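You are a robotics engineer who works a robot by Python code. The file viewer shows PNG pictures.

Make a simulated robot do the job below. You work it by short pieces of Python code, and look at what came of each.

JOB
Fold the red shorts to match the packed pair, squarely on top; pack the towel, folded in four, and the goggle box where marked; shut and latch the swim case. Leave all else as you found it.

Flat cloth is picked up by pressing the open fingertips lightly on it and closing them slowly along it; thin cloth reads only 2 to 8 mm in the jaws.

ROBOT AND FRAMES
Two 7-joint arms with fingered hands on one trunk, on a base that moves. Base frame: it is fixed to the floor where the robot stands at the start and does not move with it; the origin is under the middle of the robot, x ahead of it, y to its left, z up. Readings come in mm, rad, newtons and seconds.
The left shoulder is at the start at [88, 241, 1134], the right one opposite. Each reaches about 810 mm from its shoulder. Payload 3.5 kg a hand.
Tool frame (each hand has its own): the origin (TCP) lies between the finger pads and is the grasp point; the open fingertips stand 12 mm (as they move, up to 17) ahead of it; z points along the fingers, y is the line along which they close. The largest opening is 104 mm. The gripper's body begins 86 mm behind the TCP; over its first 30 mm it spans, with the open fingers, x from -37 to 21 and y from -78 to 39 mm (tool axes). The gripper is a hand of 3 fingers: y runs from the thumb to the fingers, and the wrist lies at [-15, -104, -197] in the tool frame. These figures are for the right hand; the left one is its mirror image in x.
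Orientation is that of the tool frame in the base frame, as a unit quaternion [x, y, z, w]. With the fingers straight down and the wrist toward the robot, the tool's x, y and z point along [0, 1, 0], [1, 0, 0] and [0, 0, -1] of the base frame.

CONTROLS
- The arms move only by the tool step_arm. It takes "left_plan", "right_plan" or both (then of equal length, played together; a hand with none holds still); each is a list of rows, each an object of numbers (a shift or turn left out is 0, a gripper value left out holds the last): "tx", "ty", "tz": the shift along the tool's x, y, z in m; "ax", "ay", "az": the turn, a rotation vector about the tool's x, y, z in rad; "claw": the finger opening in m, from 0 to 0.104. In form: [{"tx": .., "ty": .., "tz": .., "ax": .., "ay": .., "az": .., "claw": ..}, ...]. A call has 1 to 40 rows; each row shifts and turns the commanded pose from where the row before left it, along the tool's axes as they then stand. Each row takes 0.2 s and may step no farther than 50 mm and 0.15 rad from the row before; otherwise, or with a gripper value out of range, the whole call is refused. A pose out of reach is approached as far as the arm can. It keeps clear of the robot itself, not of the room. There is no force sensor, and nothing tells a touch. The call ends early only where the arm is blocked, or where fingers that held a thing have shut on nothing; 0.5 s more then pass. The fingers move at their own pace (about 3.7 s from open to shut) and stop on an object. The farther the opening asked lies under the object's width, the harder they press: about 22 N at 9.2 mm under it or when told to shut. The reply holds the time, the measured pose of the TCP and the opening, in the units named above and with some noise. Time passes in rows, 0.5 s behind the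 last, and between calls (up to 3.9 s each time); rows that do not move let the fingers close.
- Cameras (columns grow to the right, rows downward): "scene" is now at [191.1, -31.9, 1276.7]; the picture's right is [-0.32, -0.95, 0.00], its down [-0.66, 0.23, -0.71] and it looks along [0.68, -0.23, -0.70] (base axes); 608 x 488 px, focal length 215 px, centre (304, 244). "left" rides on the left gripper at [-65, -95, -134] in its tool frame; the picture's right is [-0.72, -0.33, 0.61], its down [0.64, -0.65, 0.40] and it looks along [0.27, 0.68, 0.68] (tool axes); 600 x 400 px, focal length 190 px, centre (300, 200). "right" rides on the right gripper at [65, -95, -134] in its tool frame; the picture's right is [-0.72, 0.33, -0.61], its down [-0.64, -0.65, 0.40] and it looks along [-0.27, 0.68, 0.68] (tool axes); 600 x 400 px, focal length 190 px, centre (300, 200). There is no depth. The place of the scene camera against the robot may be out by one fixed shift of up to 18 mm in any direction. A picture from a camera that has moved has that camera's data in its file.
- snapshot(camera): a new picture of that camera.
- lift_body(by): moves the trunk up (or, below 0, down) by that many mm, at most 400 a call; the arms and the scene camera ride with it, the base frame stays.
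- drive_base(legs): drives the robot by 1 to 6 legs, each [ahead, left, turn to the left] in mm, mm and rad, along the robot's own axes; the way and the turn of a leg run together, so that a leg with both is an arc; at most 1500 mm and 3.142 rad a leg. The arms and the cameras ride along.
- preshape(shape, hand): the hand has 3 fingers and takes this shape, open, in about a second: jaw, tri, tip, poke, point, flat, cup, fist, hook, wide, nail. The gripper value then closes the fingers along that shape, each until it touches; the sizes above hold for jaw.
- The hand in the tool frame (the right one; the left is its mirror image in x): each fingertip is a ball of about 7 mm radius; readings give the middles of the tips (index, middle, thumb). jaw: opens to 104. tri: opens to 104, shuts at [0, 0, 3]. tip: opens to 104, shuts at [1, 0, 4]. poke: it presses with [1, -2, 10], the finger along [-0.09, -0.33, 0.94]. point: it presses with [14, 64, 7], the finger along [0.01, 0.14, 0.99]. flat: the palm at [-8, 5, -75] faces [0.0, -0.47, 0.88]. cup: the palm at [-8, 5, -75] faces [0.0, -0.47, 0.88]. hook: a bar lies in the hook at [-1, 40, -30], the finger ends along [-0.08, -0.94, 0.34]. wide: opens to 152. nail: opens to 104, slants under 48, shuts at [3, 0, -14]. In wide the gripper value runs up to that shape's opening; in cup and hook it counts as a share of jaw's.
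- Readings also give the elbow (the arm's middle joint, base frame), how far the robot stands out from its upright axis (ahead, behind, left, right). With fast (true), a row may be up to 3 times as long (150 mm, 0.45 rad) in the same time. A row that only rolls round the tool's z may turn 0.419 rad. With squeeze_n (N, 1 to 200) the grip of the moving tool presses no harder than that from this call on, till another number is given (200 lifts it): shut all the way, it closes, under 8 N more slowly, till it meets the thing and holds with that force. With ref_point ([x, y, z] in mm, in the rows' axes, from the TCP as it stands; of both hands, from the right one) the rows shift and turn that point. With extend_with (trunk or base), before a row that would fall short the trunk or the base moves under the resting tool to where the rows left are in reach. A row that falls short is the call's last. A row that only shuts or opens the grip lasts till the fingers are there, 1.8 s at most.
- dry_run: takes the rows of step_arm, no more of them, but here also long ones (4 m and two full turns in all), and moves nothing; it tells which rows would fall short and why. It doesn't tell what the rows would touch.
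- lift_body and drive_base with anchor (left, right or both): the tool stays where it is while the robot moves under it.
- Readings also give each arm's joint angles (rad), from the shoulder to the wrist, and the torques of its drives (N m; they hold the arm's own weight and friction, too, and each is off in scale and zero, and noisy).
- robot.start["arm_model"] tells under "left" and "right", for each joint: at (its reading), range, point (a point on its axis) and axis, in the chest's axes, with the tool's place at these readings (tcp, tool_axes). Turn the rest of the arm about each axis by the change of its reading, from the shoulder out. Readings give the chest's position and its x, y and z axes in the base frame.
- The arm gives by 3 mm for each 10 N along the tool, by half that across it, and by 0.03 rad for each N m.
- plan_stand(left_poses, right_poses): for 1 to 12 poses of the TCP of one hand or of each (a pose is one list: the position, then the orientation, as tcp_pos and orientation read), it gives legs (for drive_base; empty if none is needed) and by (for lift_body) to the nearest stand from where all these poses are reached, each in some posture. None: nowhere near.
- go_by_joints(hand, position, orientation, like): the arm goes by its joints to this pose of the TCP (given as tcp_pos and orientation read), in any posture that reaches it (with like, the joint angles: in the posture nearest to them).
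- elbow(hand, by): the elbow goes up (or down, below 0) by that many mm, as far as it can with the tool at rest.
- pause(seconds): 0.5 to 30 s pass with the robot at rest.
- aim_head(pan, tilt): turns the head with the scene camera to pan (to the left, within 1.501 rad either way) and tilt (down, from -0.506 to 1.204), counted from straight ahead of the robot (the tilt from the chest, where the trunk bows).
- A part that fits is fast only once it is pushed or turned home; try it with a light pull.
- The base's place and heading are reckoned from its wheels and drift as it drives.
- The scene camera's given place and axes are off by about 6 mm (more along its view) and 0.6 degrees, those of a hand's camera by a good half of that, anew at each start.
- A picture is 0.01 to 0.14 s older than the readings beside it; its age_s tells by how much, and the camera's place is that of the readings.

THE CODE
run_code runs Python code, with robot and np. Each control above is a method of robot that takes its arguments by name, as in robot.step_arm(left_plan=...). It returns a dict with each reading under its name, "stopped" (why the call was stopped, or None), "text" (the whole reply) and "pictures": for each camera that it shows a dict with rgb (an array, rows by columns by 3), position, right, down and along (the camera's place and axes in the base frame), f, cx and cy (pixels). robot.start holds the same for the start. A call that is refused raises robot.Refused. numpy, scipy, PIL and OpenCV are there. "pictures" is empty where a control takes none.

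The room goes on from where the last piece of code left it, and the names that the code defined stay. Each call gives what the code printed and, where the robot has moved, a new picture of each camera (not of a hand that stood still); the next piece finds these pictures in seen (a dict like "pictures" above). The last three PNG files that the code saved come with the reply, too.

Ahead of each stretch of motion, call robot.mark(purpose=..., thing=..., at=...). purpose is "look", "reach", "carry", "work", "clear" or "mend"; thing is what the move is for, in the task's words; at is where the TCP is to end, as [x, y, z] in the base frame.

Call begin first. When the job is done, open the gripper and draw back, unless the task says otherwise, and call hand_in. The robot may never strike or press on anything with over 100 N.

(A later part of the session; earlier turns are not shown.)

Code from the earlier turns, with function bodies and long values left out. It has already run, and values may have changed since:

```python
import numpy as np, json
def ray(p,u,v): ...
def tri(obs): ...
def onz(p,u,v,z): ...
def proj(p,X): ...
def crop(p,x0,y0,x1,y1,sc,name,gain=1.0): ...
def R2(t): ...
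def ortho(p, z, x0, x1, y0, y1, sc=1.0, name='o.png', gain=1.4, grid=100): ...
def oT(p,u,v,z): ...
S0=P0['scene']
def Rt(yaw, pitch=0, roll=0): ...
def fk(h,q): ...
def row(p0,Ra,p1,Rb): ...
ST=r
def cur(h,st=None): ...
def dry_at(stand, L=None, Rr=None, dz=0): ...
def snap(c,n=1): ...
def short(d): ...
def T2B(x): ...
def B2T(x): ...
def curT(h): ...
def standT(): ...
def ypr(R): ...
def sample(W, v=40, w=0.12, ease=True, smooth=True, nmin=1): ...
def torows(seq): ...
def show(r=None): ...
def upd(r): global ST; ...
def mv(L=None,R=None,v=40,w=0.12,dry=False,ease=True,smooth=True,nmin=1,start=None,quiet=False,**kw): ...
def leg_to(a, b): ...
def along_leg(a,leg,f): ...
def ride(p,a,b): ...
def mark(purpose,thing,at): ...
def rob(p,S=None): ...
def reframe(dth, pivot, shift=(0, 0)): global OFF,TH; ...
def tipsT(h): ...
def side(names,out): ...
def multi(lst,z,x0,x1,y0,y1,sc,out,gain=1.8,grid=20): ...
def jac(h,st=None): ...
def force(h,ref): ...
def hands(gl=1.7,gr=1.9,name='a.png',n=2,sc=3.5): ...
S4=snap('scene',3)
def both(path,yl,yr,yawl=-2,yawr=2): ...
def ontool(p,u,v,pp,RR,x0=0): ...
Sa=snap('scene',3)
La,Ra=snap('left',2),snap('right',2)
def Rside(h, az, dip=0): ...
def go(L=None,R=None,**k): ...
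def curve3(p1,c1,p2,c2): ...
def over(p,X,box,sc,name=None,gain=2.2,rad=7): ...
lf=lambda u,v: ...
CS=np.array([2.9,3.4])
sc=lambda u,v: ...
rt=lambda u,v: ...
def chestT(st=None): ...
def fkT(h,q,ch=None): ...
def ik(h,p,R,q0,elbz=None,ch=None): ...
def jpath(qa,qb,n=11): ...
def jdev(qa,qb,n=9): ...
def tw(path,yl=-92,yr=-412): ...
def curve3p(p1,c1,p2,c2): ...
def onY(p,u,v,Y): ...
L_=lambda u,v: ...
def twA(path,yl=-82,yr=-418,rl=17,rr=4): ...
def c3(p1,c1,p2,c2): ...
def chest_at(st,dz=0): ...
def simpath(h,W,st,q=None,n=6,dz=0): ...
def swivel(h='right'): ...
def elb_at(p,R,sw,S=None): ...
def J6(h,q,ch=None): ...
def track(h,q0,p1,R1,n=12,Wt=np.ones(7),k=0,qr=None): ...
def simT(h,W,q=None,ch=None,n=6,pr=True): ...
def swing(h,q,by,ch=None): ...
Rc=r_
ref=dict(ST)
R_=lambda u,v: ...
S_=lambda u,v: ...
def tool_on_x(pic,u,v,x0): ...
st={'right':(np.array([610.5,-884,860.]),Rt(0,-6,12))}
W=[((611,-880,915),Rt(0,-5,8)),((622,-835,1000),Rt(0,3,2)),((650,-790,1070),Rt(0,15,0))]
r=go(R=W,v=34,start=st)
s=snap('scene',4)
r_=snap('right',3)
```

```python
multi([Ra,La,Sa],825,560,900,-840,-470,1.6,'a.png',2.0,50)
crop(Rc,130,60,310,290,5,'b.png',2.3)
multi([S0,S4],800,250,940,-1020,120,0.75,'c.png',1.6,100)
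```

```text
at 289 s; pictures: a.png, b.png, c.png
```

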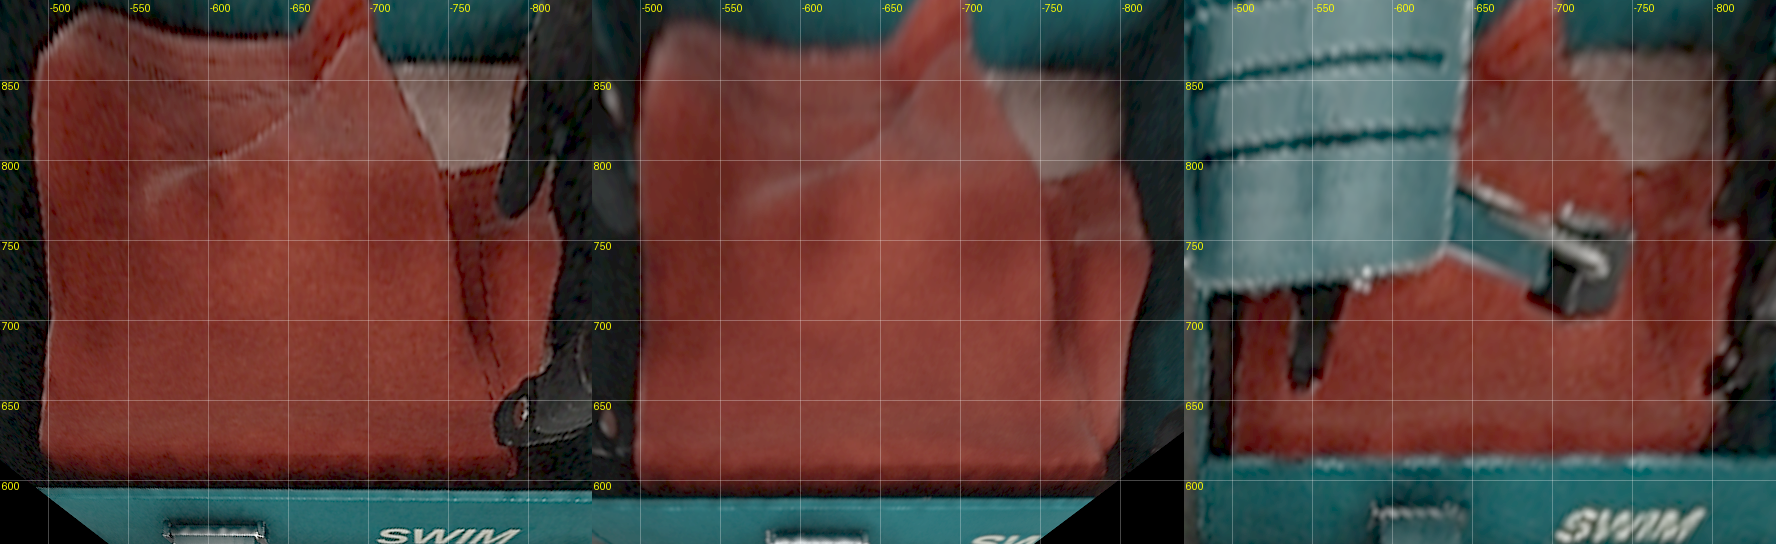

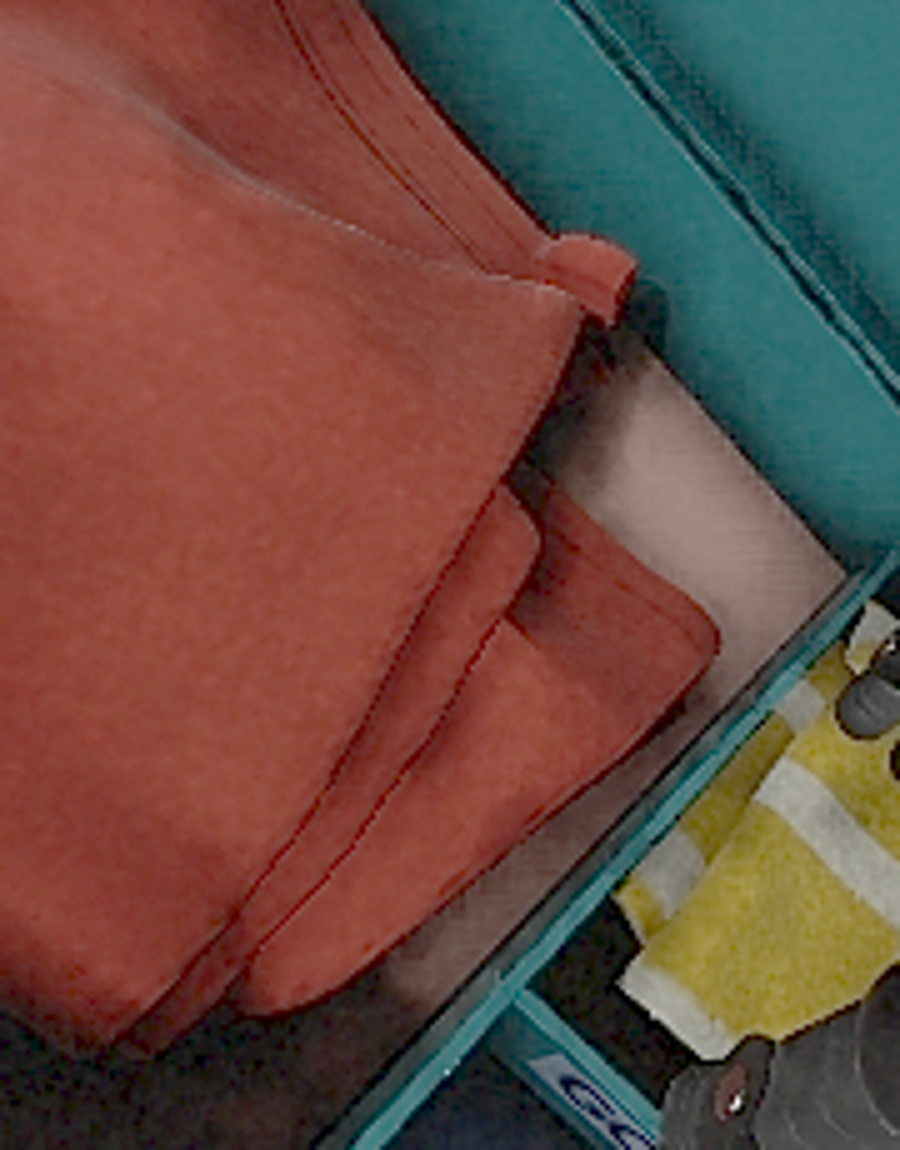

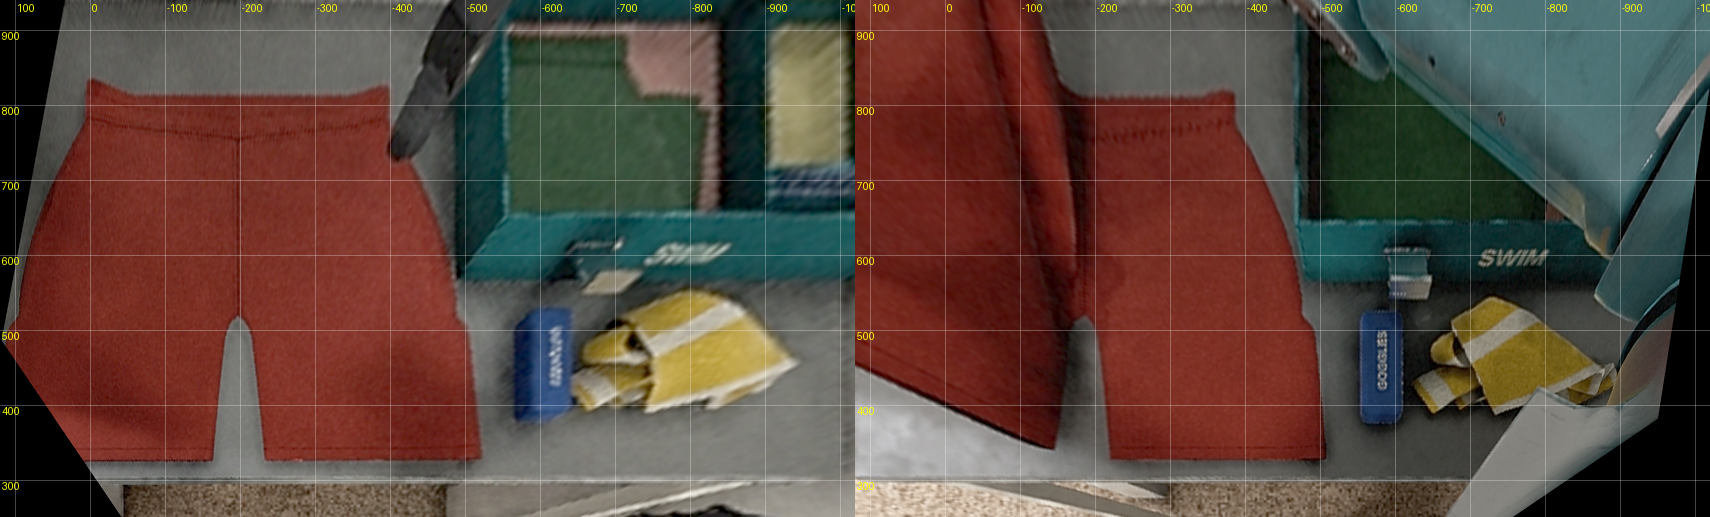

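```python
crop(r_,290,0,450,180,6,'a.png',1.8)
crop(s,90,100,310,150,5.5,'b.png',1.6)
crop(r_,130,0,230,130,7,'c.png',2.2)
```

```text
at 289 s; pictures: a.png, b.png, c.png
```

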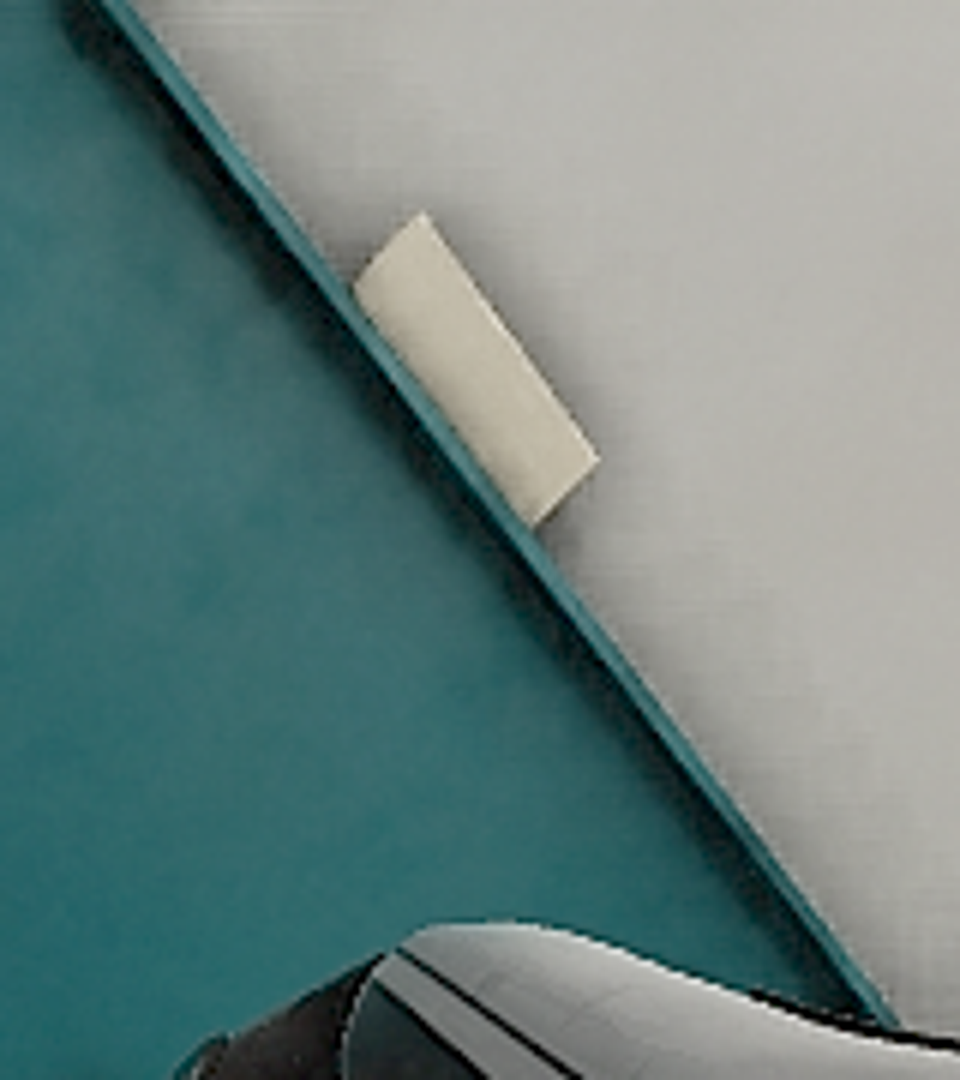

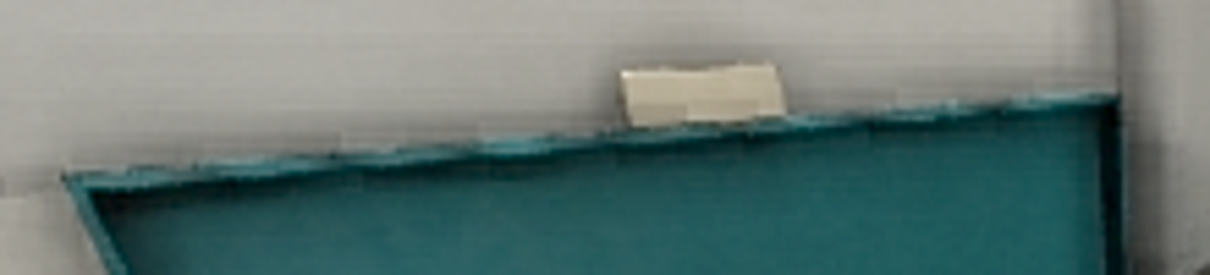

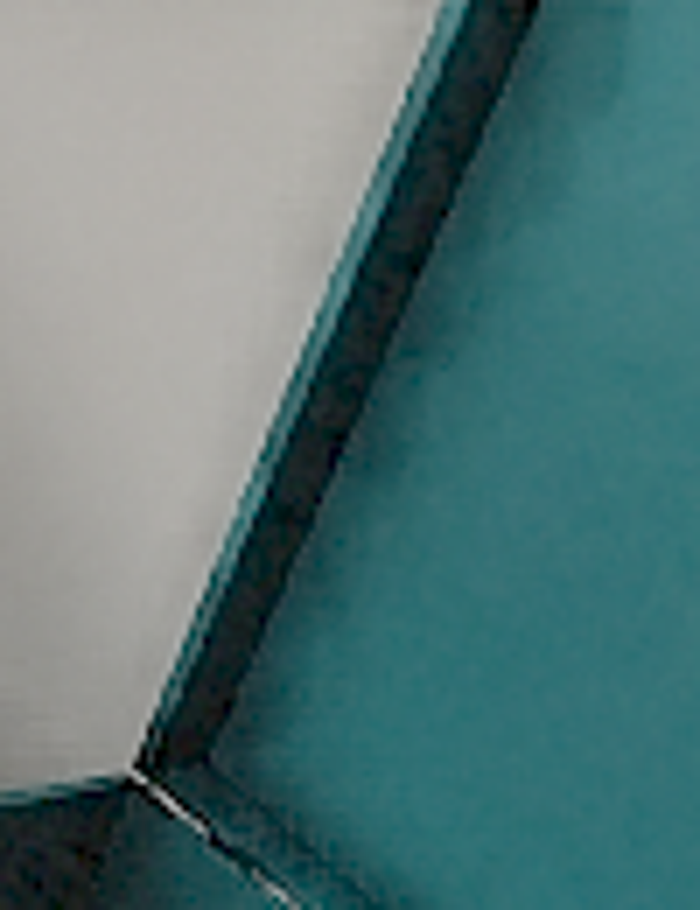

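```python
R_=lambda u,v:(r_,290+u/6,v/6);S_=lambda u,v,c=(0,0):(s,90+u/5.5+c[0],100+v/5.5+c[1])
for c in((0,0),CS):
  print(c)
  for n,a,b in [('TL',(425,212),(620,70)),('TR',(600,460),(777,64)),('BL',(355,290),(630,127)),('BR',(533,527),(787,116))]:
    x,e=tri([R_(*a),S_(*b,c)]);print(n,B2T(x).round(),e.round(1))
print('left rim outer',[onY(r_,130+u/7,v/7,-485)[[0,2]].round().tolist() for u,v in[(130,768),(290,370),(440,0)]])
print('left inner corner',[onY(r_,130+u/7,v/7,-491)[[0,2]].round().tolist() for u,v in[(208,760),(540,0)]])
print('scene TL corner',onY(s,*S_(65,177)[1:],-485).round(),onY(s,*S_(65,177,CS)[1:],-485).round(),'TR',onY(s,*S_(1120,97)[1:],-1003).round(),onY(s,*S_(1120,97,CS)[1:],-1003).round())
def onX(p,u,v,X):
    o,d=ray(p,u,v);o2=B2T(o);d2=B2T(o+d)-o2;return o2+d2*(X-o2[0])/d2[0]
for X in(910,920,930): print(X,[onX(*R_(*a),X).round().tolist() for a in[(425,212),(600,460),(355,290),(533,527),(130,0),(890,1020)]])
Rl=r_;Sl=s
```

```text
(0, 0)
TL [ 935. -708. 1244.] [1.1 1.1]
TR [ 934. -788. 1243.] [1.2 1.2]
BL [ 936. -707. 1220.] [1.8 1.8]
BR [ 932. -788. 1220.] [1.7 1.7]
[2.9 3.4]
TL [ 916. -707. 1239.] [3.1 3.1]
TR [ 907. -783. 1237.] [2.5 2.5]
BL [ 916. -706. 1216.] [4.1 4.1]
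BR [ 903. -783. 1215.] [3.3 3.3]
left rim outer [[901.0, 880.0], [905.0, 1007.0], [909.0, 1096.0]]
left inner corner [[922.0, 885.0], [929.0, 1108.0]]
scene TL corner [1047. -485. 1205.] [ 943. -485. 1210.] TR [  919. -1003.  1215.] [  903. -1003.  1206.]
910 [[910.0, -709.0, 1241.0], [910.0, -785.0, 1240.0], [910.0, -709.0, 1219.0], [910.0, -786.0, 1219.0], [910.0, -626.0, 1218.0], [910.0, -985.0, 1215.0]]
920 [[920.0, -709.0, 1242.0], [920.0, -787.0, 1241.0], [920.0, -708.0, 1220.0], [920.0, -787.0, 1220.0], [920.0, -623.0, 1219.0], [920.0, -992.0, 1216.0]]
930 [[930.0, -708.0, 1244.0], [930.0, -788.0, 1243.0], [930.0, -708.0, 1221.0], [930.0, -789.0, 1221.0], [930.0, -620.0, 1220.0], [930.0, -998.0, 1217.0]]
at 289 s; pictures: none, as the robot has not moved
```

```python
mark('reach','swim case lid',(915,-747,1245))
W=[((720,-760,1200),Rt(0,28,0),60),((800,-745,1300),Rt(0,38,0),60)]
simT('right',W)
r=go(R=W,v=38)
s=snap('scene',3);r_=snap('right',3)
crop(r_,120,120,400,380,4.2,'a.png',1.8)
```

```text
r [ 720 -760 1200] [ 1.5  0.7 -0.3  1.6  0.7 -1.6  0.3] err 0 elb [ 396. -831. 1088.] wr [ 535. -775. 1325.]
r [ 800 -745 1300] [ 1.8  0.5 -0.4  1.2  0.6 -1.3  0.1] err 0 elb [ 434. -776. 1164.] wr [ 596. -760. 1391.]
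["right joints allow a turn about the tool's z of: [1.396, -0.698]"]
left [620.4 -97.9 985.2] ypr [ 2.8 11.9 17.2] w 23.1 elb [ 334.9   88.3 1181. ] q [2.093, 1.04, -1.883, 2.196, 0.784, -1.426, 1.225]
right [ 799.2 -745.2 1300.7] ypr [ 0.2 38.1  0.3] w 58.1 elb [ 434.2 -776.1 1163. ] q [1.778, 0.51, -0.391, 1.161, 0.599, -1.3, 0.117]
t 291.4 stand [  76.6 -400.     0. ] chest [349.8, -218.7, 1136.2] [0.1519, 0.1144, 0.9818] out [770.0, 240.0, 550.0, 450.0]
at 291 s; pictures: scene, right, a.png
```

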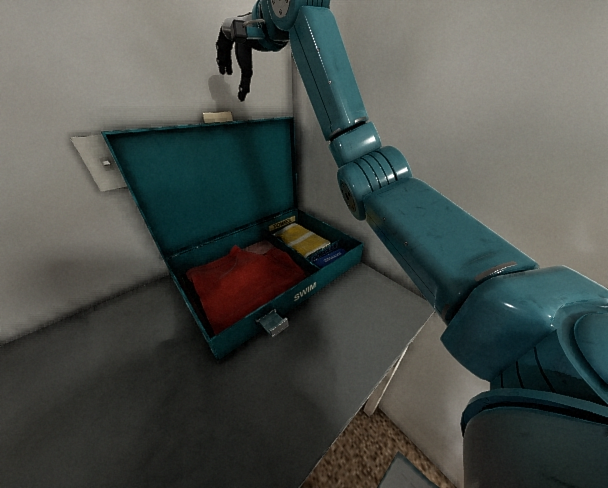

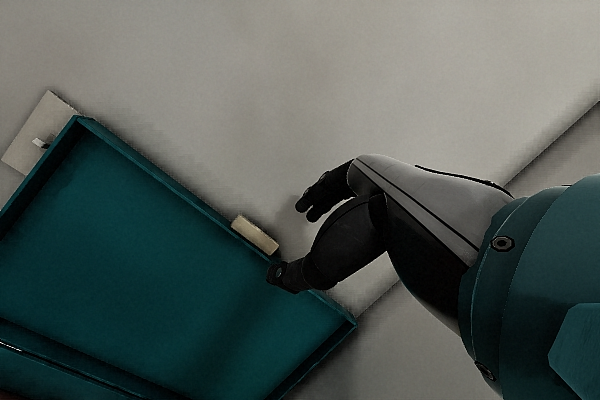

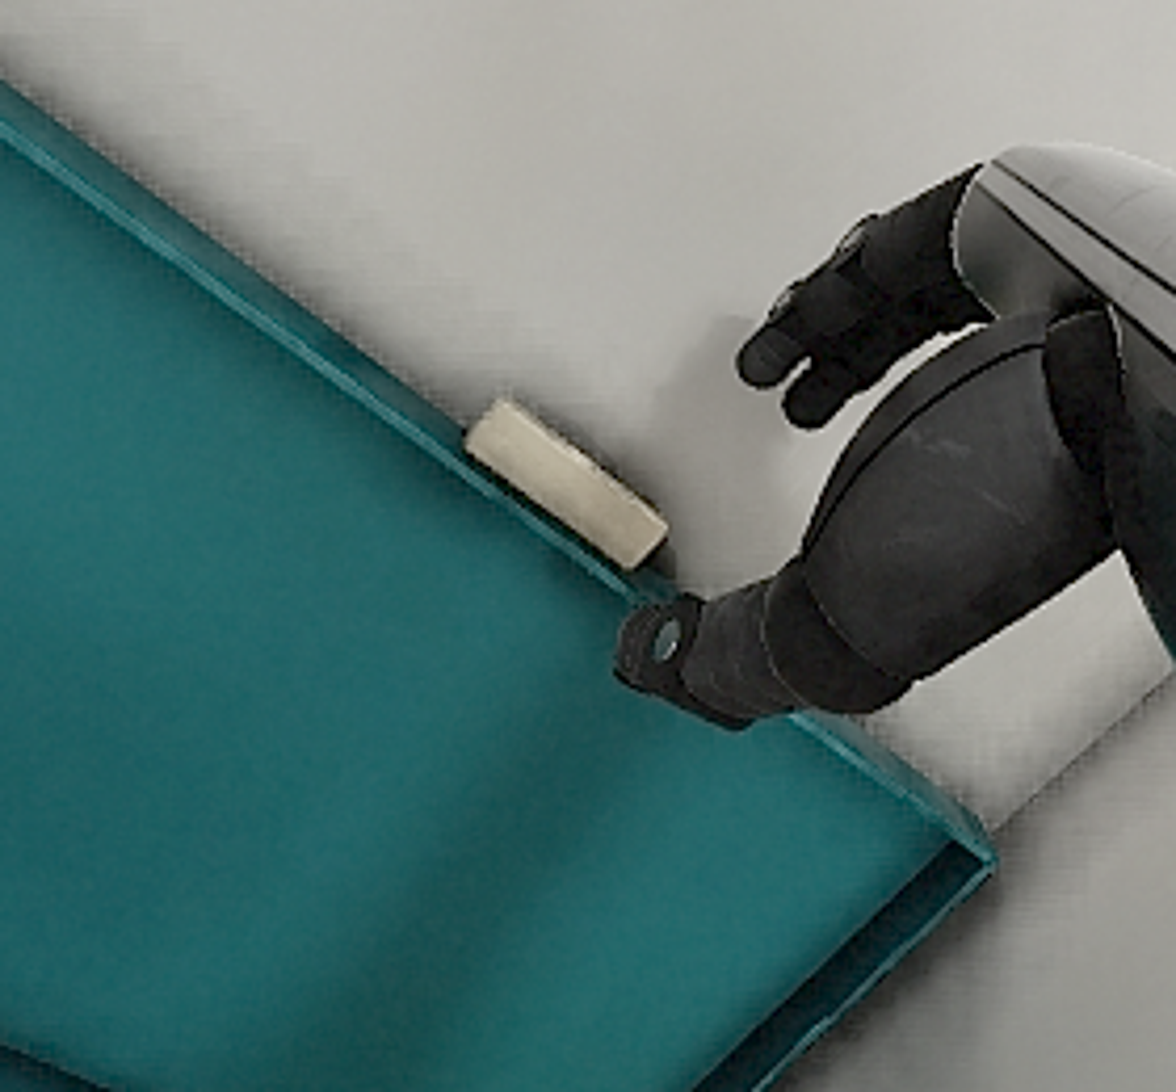

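```python
crop(r_,220,200,300,275,13,'a.png',1.6)
crop(r_,0,70,130,190,8,'b.png',1.9)
crop(Rl,440,60,600,200,6,'c.png',1.9)
```

```text
at 291 s; pictures: a.png, b.png, c.png
```

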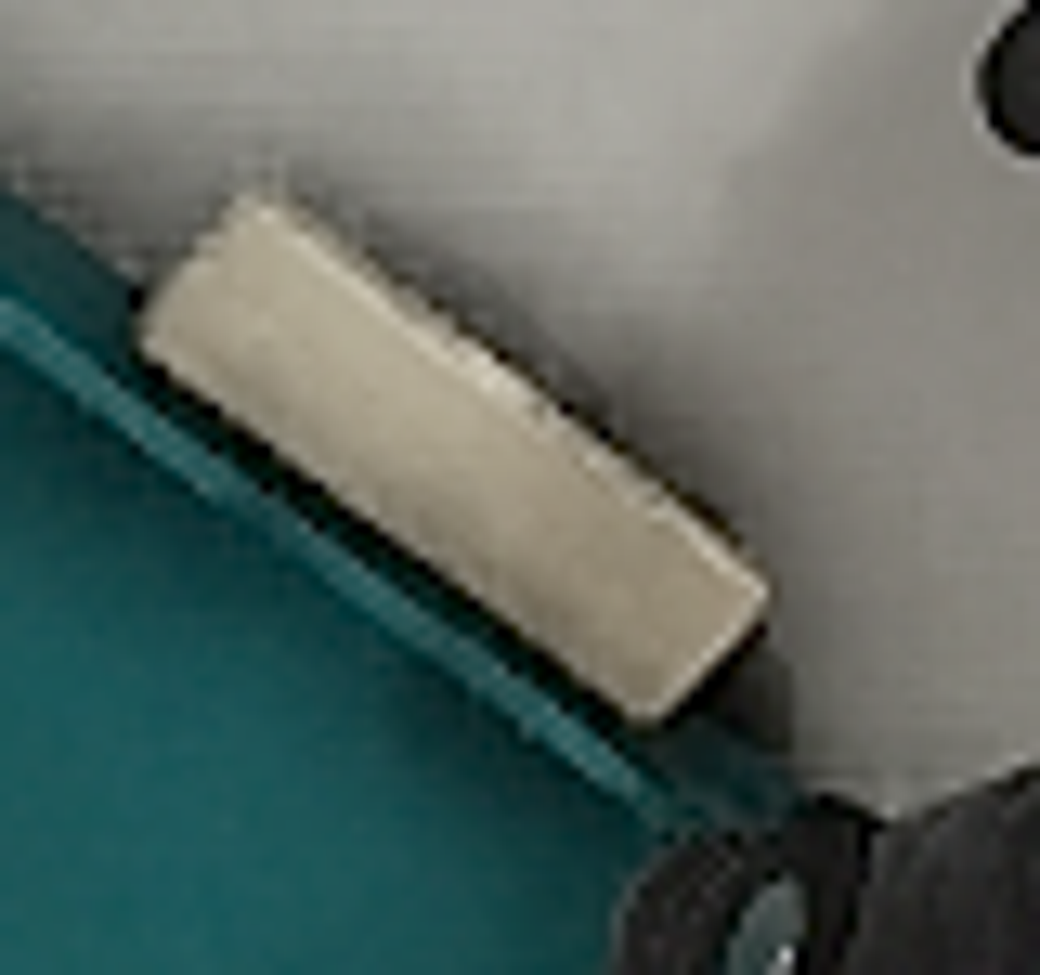

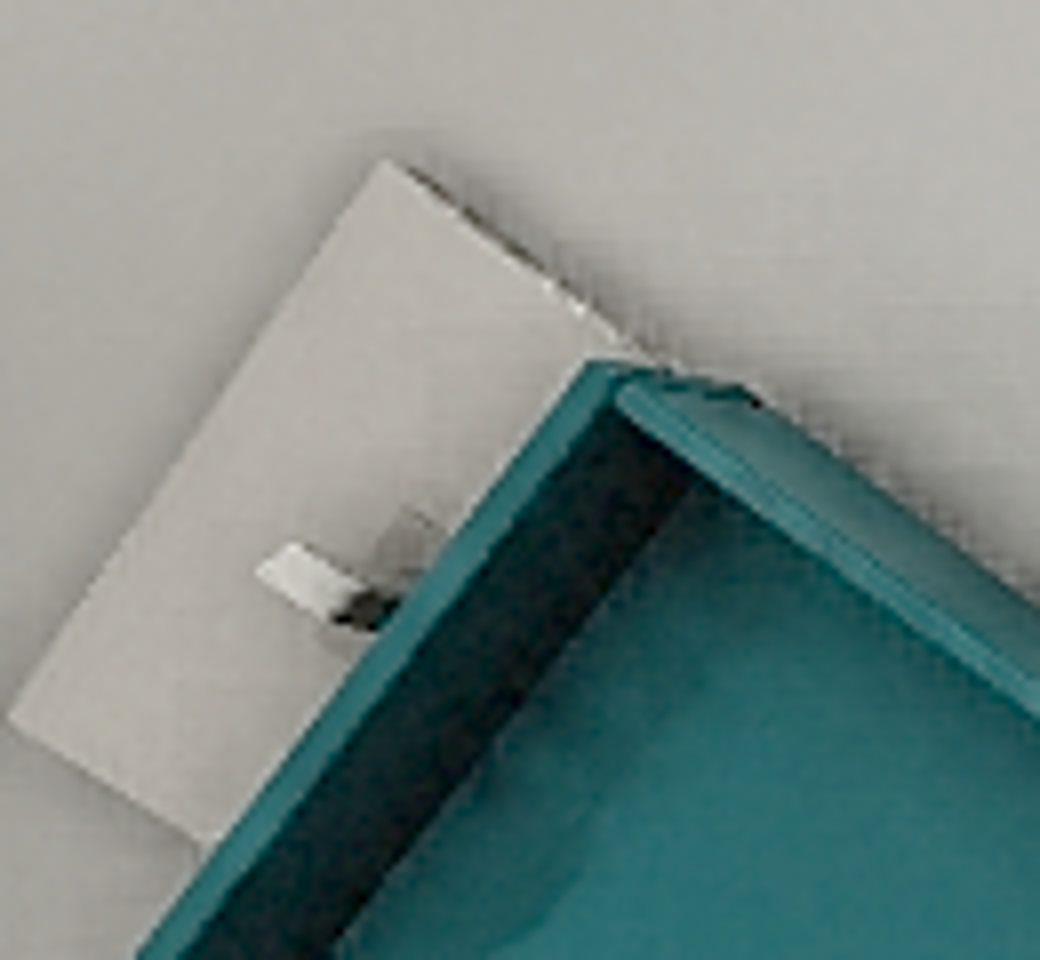

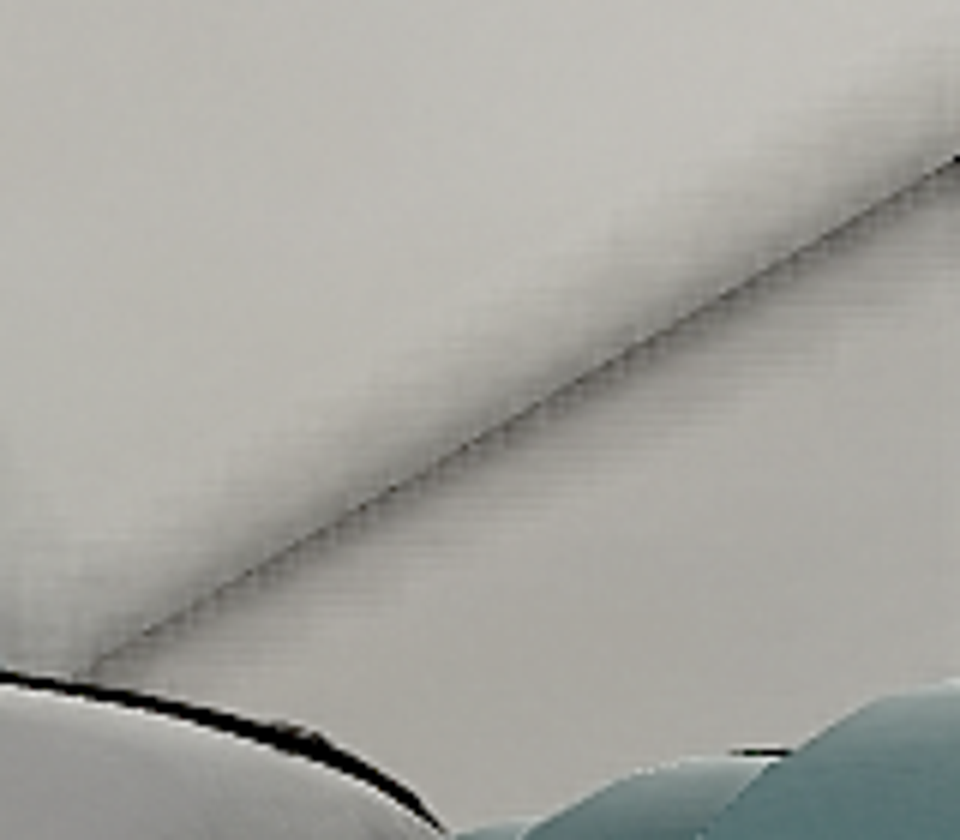

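```python
A_=lambda u,v:(Rl,290+u/6,v/6);B_=lambda u,v:(r_,220+u/13,200+v/13);C_=lambda u,v:(r_,u/8,70+v/8)
for n,a,b in [('TL front',(425,212),(235,200)),('TR front',(600,460),(762,608)),('BL',(355,290),(138,342)),('BR',(533,527),(645,725))]:
    x,e=tri([A_(*a),B_(*b)]);print(n,B2T(x).round(1),e.round(1))
def onZ(p,u,v,z): return oT(p,u,v,z)
for z in(1216,1219): print(z,'rim edge',[oT(*B_(u,v),z).round() for u,v in[(10,297),(660,800)]],'back edge',[oT(*B_(u,v),z-2).round() for u,v in[(10,190),(130,280)]],'tab base',[oT(*B_(u,v),z).round() for u,v in[(138,342),(645,725)]],'TL corner',oT(*C_(592,358),z).round(),oT(*C_(760,400),z-2).round(),'TR',oT(r_,120+997/4.2,120+858/4.2,z).round())
# wall corner: vertical line seen in two pictures
def hz(p,u,v):
    o,d=ray(p,u,v);o2=B2T(o);d2=B2T(o+d)-o2;return o2[:2],d2[:2]/np.linalg.norm(d2[:2])
for p_,u,v in[(Rl,440+940/6,60+168/6),(Rl,440+100/6,60+660/6),(r_,598,101),(r_,508,187),(r_,358,316)]:
    o,d=hz(p_,u,v);print(o.round(),[(o+d*(Y-o[1])/d[1]).round().tolist() for Y in(-1008,-1015)])
print('switch plate',B2T(tri([C_(388,160),(s,70+CS[0],137+CS[1])])[0]).round(),B2T(tri([C_(8,718),(s,98+CS[0],191+CS[1])])[0]).round())
```

```text
TL front [ 911.3 -706.4 1240.2] [2.9 2.9]
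TR front [ 911.2 -784.2 1239.5] [1.4 1.4]
BL [ 912.2 -707.4 1219.1] [1.2 1.2]
BR [ 912.  -784.5 1218.3] [1.8 1.8]
1216 rim edge [array([ 908., -692., 1216.]), array([ 902., -787., 1216.])] back edge [array([ 934., -685., 1214.]), array([ 934., -702., 1214.])] tab base [array([ 918., -707., 1216.]), array([ 916., -784., 1216.])] TL corner [ 910. -485. 1216.] [ 937. -486. 1214.] TR [ 903. -996. 1216.]
1219 rim edge [array([ 902., -692., 1219.]), array([ 897., -785., 1219.])] back edge [array([ 928., -685., 1217.]), array([ 928., -702., 1217.])] tab base [array([ 912., -706., 1219.]), array([ 910., -782., 1219.])] TL corner [ 904. -489. 1219.] [ 931. -490. 1217.] TR [ 897. -989. 1219.]
[ 523. -725.] [[911.0, -1008.0], [920.0, -1015.0]]
[ 523. -725.] [[912.0, -1008.0], [921.0, -1015.0]]
[ 641. -682.] [[920.0, -1008.0], [926.0, -1015.0]]
[ 641. -682.] [[914.0, -1008.0], [920.0, -1015.0]]
[ 641. -682.] [[925.0, -1008.0], [931.0, -1015.0]]
switch plate [ 939. -430. 1208.] [ 943. -426. 1088.]
at 291 s; pictures: none, as the robot has not moved
```

```python
HX,HZ=890.,880.
def lidpt(phi,n,u,Y=-750):
    a=np.radians(phi);return np.array([HX-u*np.cos(a)+n*np.sin(a),Y,HZ+u*np.sin(a)+n*np.cos(a)])
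def byF(pt,R,w): return (np.array(pt,float)-R@np.array([-2.5,w/2+7,3.6]),R,w)
def byT(pt,R,w): return (np.array(pt,float)-R@np.array([0,-(w/2+7.5),2.7]),R,w)
def inlid(p,phi):
    a=np.radians(phi);d=np.array([p[0]-HX,p[2]-HZ]);return np.array([d@[np.sin(a),np.cos(a)],d@[-np.cos(a),np.sin(a)]]).round(1)
INS=[byF((885,-750,1290),Rt(0,43,0),44),byF((928,-750,1262),Rt(0,45,0),44),byF((932,-750,1230),Rt(0,45,0),44)]
ARC=[(86,byF(lidpt(86,24.5,350),Rt(0,43,0),32)),(78,byF(lidpt(78,24.5,350),Rt(0,41,0),27)),(68,byF(lidpt(68,24.5,350),Rt(0,38,0),23)),(58,byT(lidpt(58,-4,348,-752),Rt(2,38,0),23)),
 (48,byT(lidpt(48,2,349,-755),Rt(6,42,0),24)),(38,byT(lidpt(38,2,349,-757),Rt(11,46,0),28)),(28,byT(lidpt(28,2,349,-758),Rt(16,50,0),31)),(18,byT(lidpt(18,2,349,-758),Rt(18,54,0),34)),(9,byT(lidpt(9,2,349,-758),Rt(18,56,0),36)),(0,byT(lidpt(0,2,349,-758),Rt(18,57,0),36))]
for phi,(p,R,w) in ARC: print(phi,p.round(),'F',inlid(p+R@[-2.5,w/2+7,3.6],phi),'T',inlid(p+R@[0,-w/2-7.5,2.7],phi))
Wl=INS+[a for _,a in ARC]
simT('right',Wl);mv(R=Wl,dry=True,v=36)
```

```text
86 [ 871. -748. 1218.] F [ 24.5 350. ] T [-12.2 321.4]
78 [ 823. -748. 1217.] F [ 24.5 350. ] T [-12.2 330.7]
68 [ 765. -748. 1205.] F [ 24.5 350. ] T [-11.8 340.5]
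58 [ 715. -752. 1187.] F [ 33.4 351. ] T [ -4. 348.]
48 [ 671. -754. 1156.] F [ 40.6 348. ] T [  2. 349.]
38 [ 629. -755. 1114.] F [ 44.1 343.7] T [  2. 349.]
28 [ 595. -754. 1065.] F [ 46.1 339.1] T [  2. 349.]
18 [ 570. -754. 1011.] F [ 47.6 333.8] T [  2. 349.]
9 [ 557. -754.  959.] F [ 47.3 327.5] T [  2. 349.]
0 [ 552. -754.  905.] F [ 43.9 321.4] T [  2. 349.]
r [ 861. -748. 1273.] [ 1.8  0.4 -0.4  0.9  0.6 -1.   0. ] err 0 elb [ 444. -757. 1157.] wr [ 650. -763. 1346.]
r [ 905. -748. 1244.] [ 1.8  0.4 -0.4  0.6  0.6 -0.8 -0.1] err 0 elb [ 452. -733. 1169.] wr [ 692. -763. 1310.]
r [ 909. -748. 1212.] [ 1.7  0.4 -0.4  0.7  0.6 -0.7 -0.1] err 0 elb [ 452. -739. 1142.] wr [ 696. -763. 1278.]
r [ 871. -748. 1218.] [ 1.6  0.5 -0.4  1.   0.6 -0.9  0.1] err 0 elb [ 441. -764. 1116.] wr [ 660. -763. 1291.]
r [ 823. -748. 1217.] [ 1.5  0.6 -0.4  1.3  0.6 -1.1  0.2] err 0 elb [ 426. -789. 1093.] wr [ 615. -763. 1297.]
r [ 765. -748. 1205.] [ 1.4  0.7 -0.3  1.6  0.6 -1.3  0.3] err 0 elb [ 403. -817. 1071.] wr [ 561. -763. 1296.]
r [ 715. -752. 1187.] [ 1.2  0.8 -0.2  1.8  0.7 -1.4  0.3] err 0 elb [ 371. -845. 1047.] wr [ 512. -774. 1278.]
r [ 671. -754. 1156.] [ 0.9  0.9  0.   2.1  0.8 -1.2  0.3] err 0 elb [ 317. -870. 1007.] wr [ 464. -791. 1232.]
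r [ 629. -755. 1114.] [ 0.5  0.8  0.3  2.2  0.9 -1.1  0.2] err 0 elb [ 254. -872.  960.] wr [ 421. -810. 1176.]
r [ 595. -754. 1065.] [ 0.2  0.7  0.5  2.3  1.1 -0.9 -0.1] err 0 elb [ 191. -849.  915.] wr [ 389. -829. 1112.]
r [ 570. -754. 1011.] [-0.   0.6  0.6  2.3  1.3 -0.7 -0.4] err 0 elb [ 133. -815.  888.] wr [ 365. -837. 1043.]
r [ 557. -754.  959.] [-0.2  0.5  0.6  2.2  1.5 -0.6 -0.8] err 0 elb [  98. -783.  875.] wr [ 351. -837.  983.]
r [ 552. -754.  905.] [-0.2  0.3  0.6  2.1  1.7 -0.6 -1.1] err 0 elb [  88. -747.  860.] wr [ 345. -837.  925.]
21 rows: every row is in reach
at 291 s; pictures: scene
```

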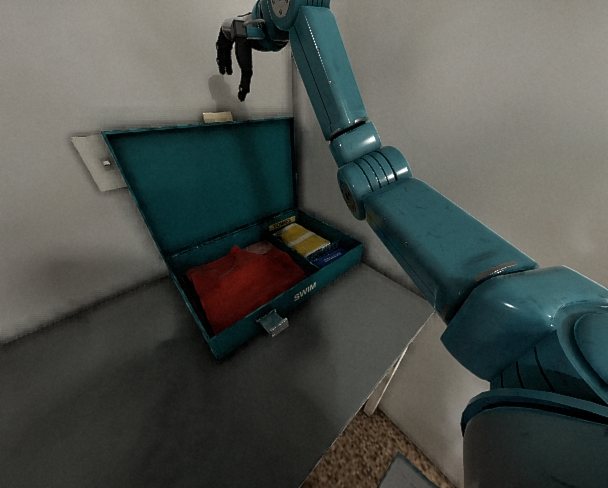

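```python
mark('reach','swim case lid',INS[-1][0])
r=go(R=INS[:2],v=28)
ref=dict(ST)
r_=snap('right',2)
crop(r_,200,140,400,340,5,'a.png',1.7)
print(tipsT('right'))
```

```text
["right joints allow a turn about the tool's z of: [0.873, -0.175]"]
left [619.7 -97.8 985.7] ypr [ 2.9 12.  17.1] w 23.1 elb [ 334.9   88.3 1181. ] q [2.093, 1.04, -1.883, 2.196, 0.784, -1.426, 1.225]
right [ 903.4 -747.7 1246.3] ypr [ 0.  45.6 -0.2] w 42.9 elb [ 451.  -733.7 1166. ] q [1.787, 0.356, -0.398, 0.661, 0.578, -0.761, -0.075]
t 293.0 stand [  76.5 -400.1    0. ] chest [349.0, -219.1, 1136.3] [0.1512, 0.114, 0.9819] out [860.0, 240.0, 550.0, 410.0]
[[ 926.1 -741.7 1264.1]
 [ 925.  -758.8 1264.2]
 [ 883.8 -747.4 1223.1]]
at 293 s; pictures: scene, right, a.png
```

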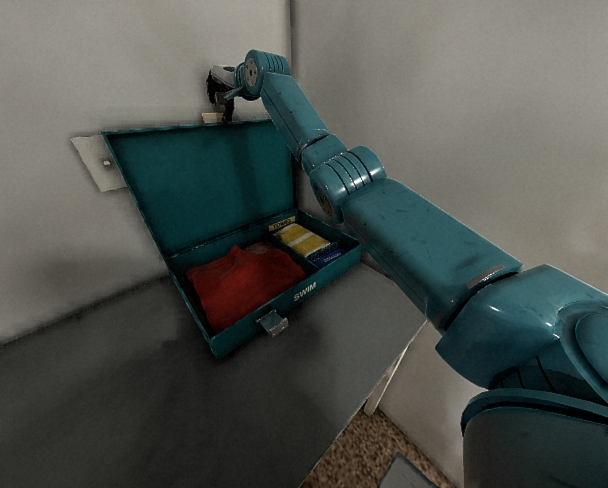

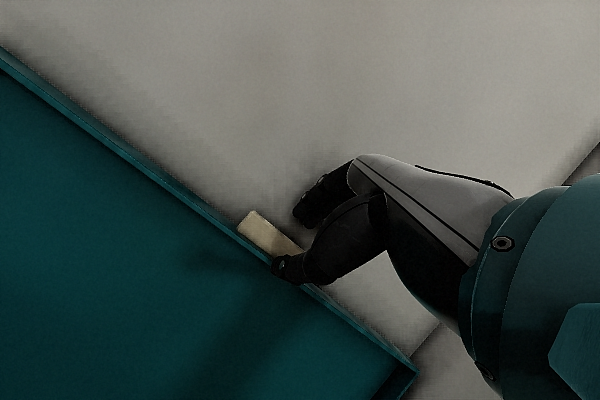

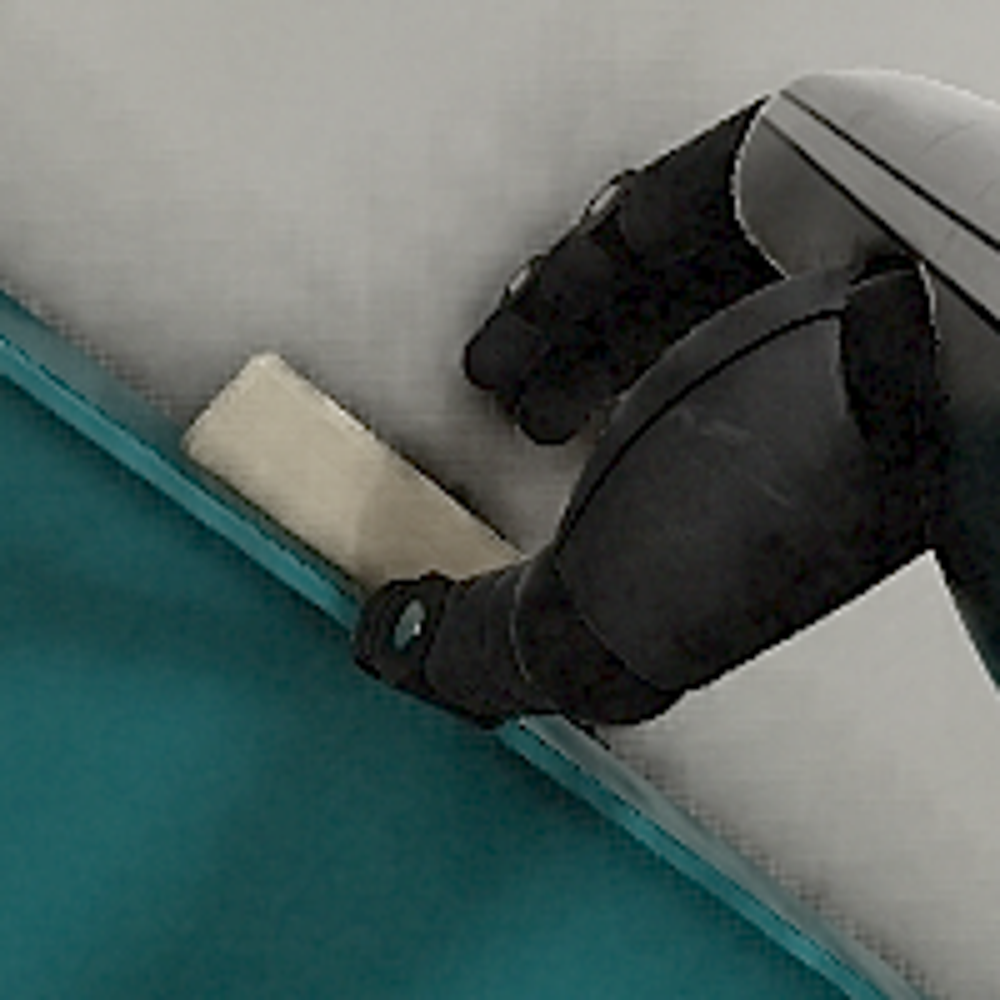

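```python
D_=lambda u,v:(r_,200+u/5,140+v/5)
for n,a,b in [('TL front',(425,212),(250,358)),('BL',(355,290),(183,447))]:
    x,e=tri([A_(*a),D_(*b)]);print(n,B2T(x).round(1),e.round(1))
print('back corner',oT(*D_(270,352),1240).round(1),oT(*D_(250,358),1240).round(1))
mark('work','swim case lid',ARC[-1][1][0])
st={'right':(INS[1][0],INS[1][1])}
W=[byF((923.5,-750,1250),Rt(0,45,0),44),byF((922.5,-750,1241),Rt(0,45,0),44),byF((917,-750,1231),Rt(0,45,0),44)]
r=go(R=W,v=6,start=st,ease=False)
print(W[-1][0].round(1),force('right',ref).round(1),tipsT('right'))
r_=snap('right',2);crop(r_,200,140,400,340,5,'a.png',1.7)
```

```text
TL front [ 911.2 -706.3 1239.5] [3.2 3.2]
BL [ 912.4 -706.8 1218.7] [1.8 1.8]
back corner [ 918.3 -706.2 1240. ] [ 902.7 -702.3 1240. ]
["right joints allow a turn about the tool's z of: [1.222, -0.349]"]
left [620.2 -97.5 984.7] ypr [ 2.9 11.8 17.1] w 23.1 elb [ 334.9   88.3 1181. ] q [2.091, 1.04, -1.883, 2.196, 0.784, -1.426, 1.227]
right [ 893.5 -748.2 1213.4] ypr [ 0.1 45.5 -0.2] w 44.7 elb [ 447.  -750.7 1122. ] q [1.632, 0.417, -0.382, 0.89, 0.543, -0.808, 0.016]
t 294.8 stand [  76.6 -400.     0. ] chest [349.6, -218.5, 1136.1] [0.1518, 0.1146, 0.9817] out [850.0, 240.0, 550.0, 420.0]
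[ 893.9 -747.5 1213. ] [ 3.4  0.6 -2.7] [[ 916.9 -742.7 1232.3]
 [ 916.9 -759.2 1231.1]
 [ 873.9 -747.9 1190.2]]
at 295 s; pictures: scene, right, a.png
```

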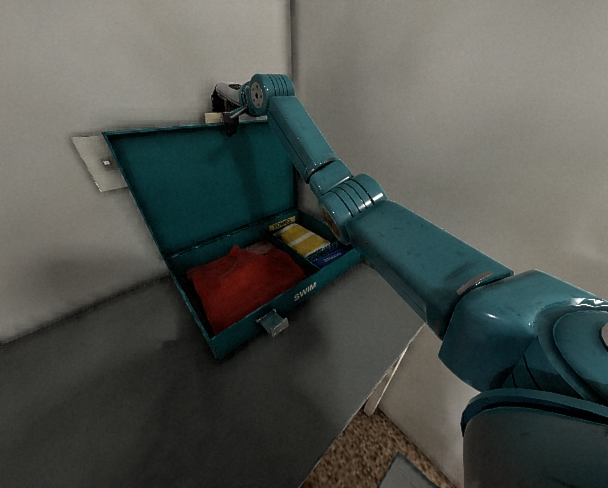

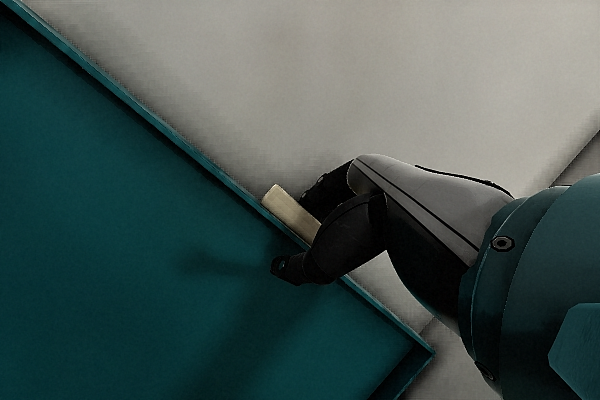

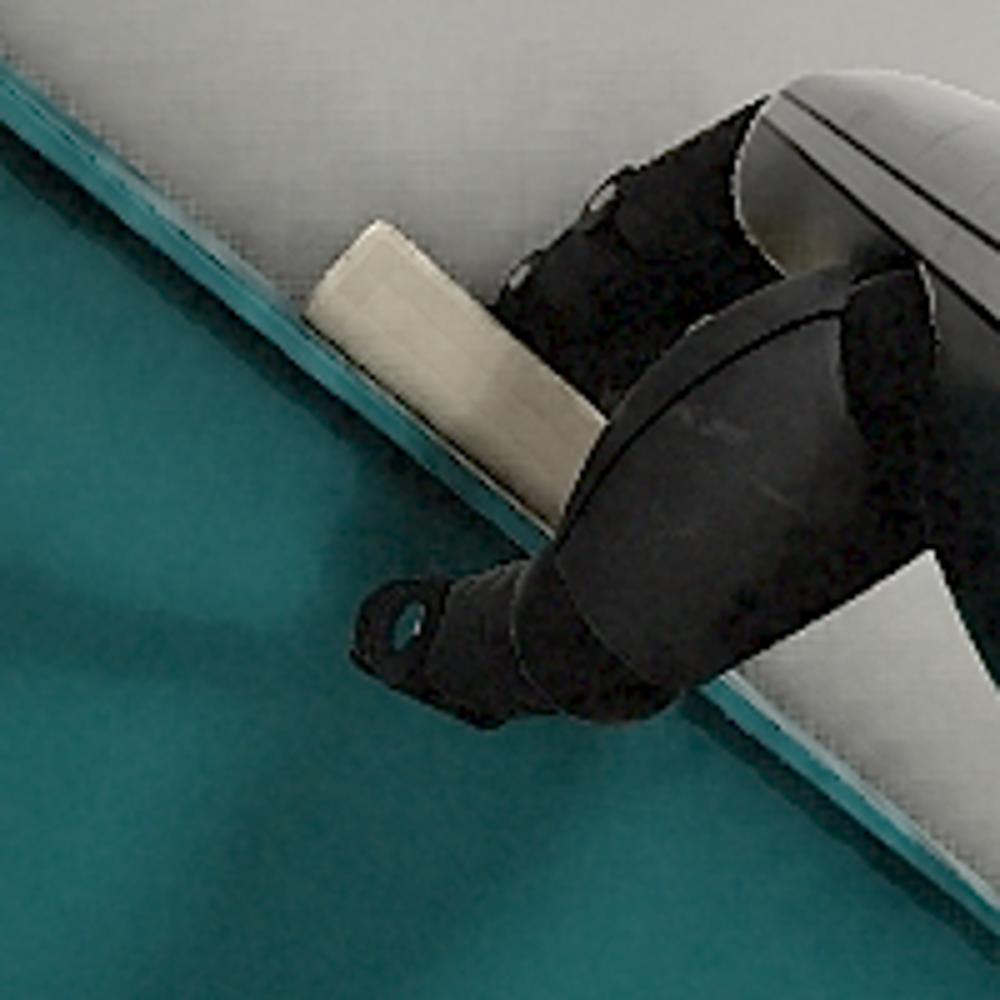

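```python
r=go(R=[a for _,a in ARC[:5]],v=26)
print(tipsT('right'))
r_=snap('right',2);s=snap('scene',2);crop(r_,160,100,400,340,4.5,'a.png',1.9);crop(s,100,90,400,330,4,'b.png',1.6)
```

```text
["right joints allow a turn about the tool's z of: [1.047, -3.316]"]
left [620.4 -97.7 985.3] ypr [ 2.9 11.8 17.1] w 23.1 elb [ 334.9   88.3 1181. ] q [2.094, 1.04, -1.881, 2.196, 0.787, -1.428, 1.225]
right [ 670.4 -753.  1157. ] ypr [ 6.  41.6  0.1] w 22.4 elb [ 320.2 -869.3 1008. ] q [0.941, 0.867, 0.003, 2.054, 0.801, -1.262, 0.328]
t 297.7 stand [  76.6 -400.     0. ] chest [349.9, -218.5, 1135.5] [0.1524, 0.1148, 0.9816] out [620.0, 240.0, 550.0, 550.0]
[[ 681.5 -745.8 1164.7]
 [ 685.6 -762.  1166.6]
 [ 661.9 -752.7 1148.2]]
at 298 s; pictures: scene, right, a.png, b.png
```

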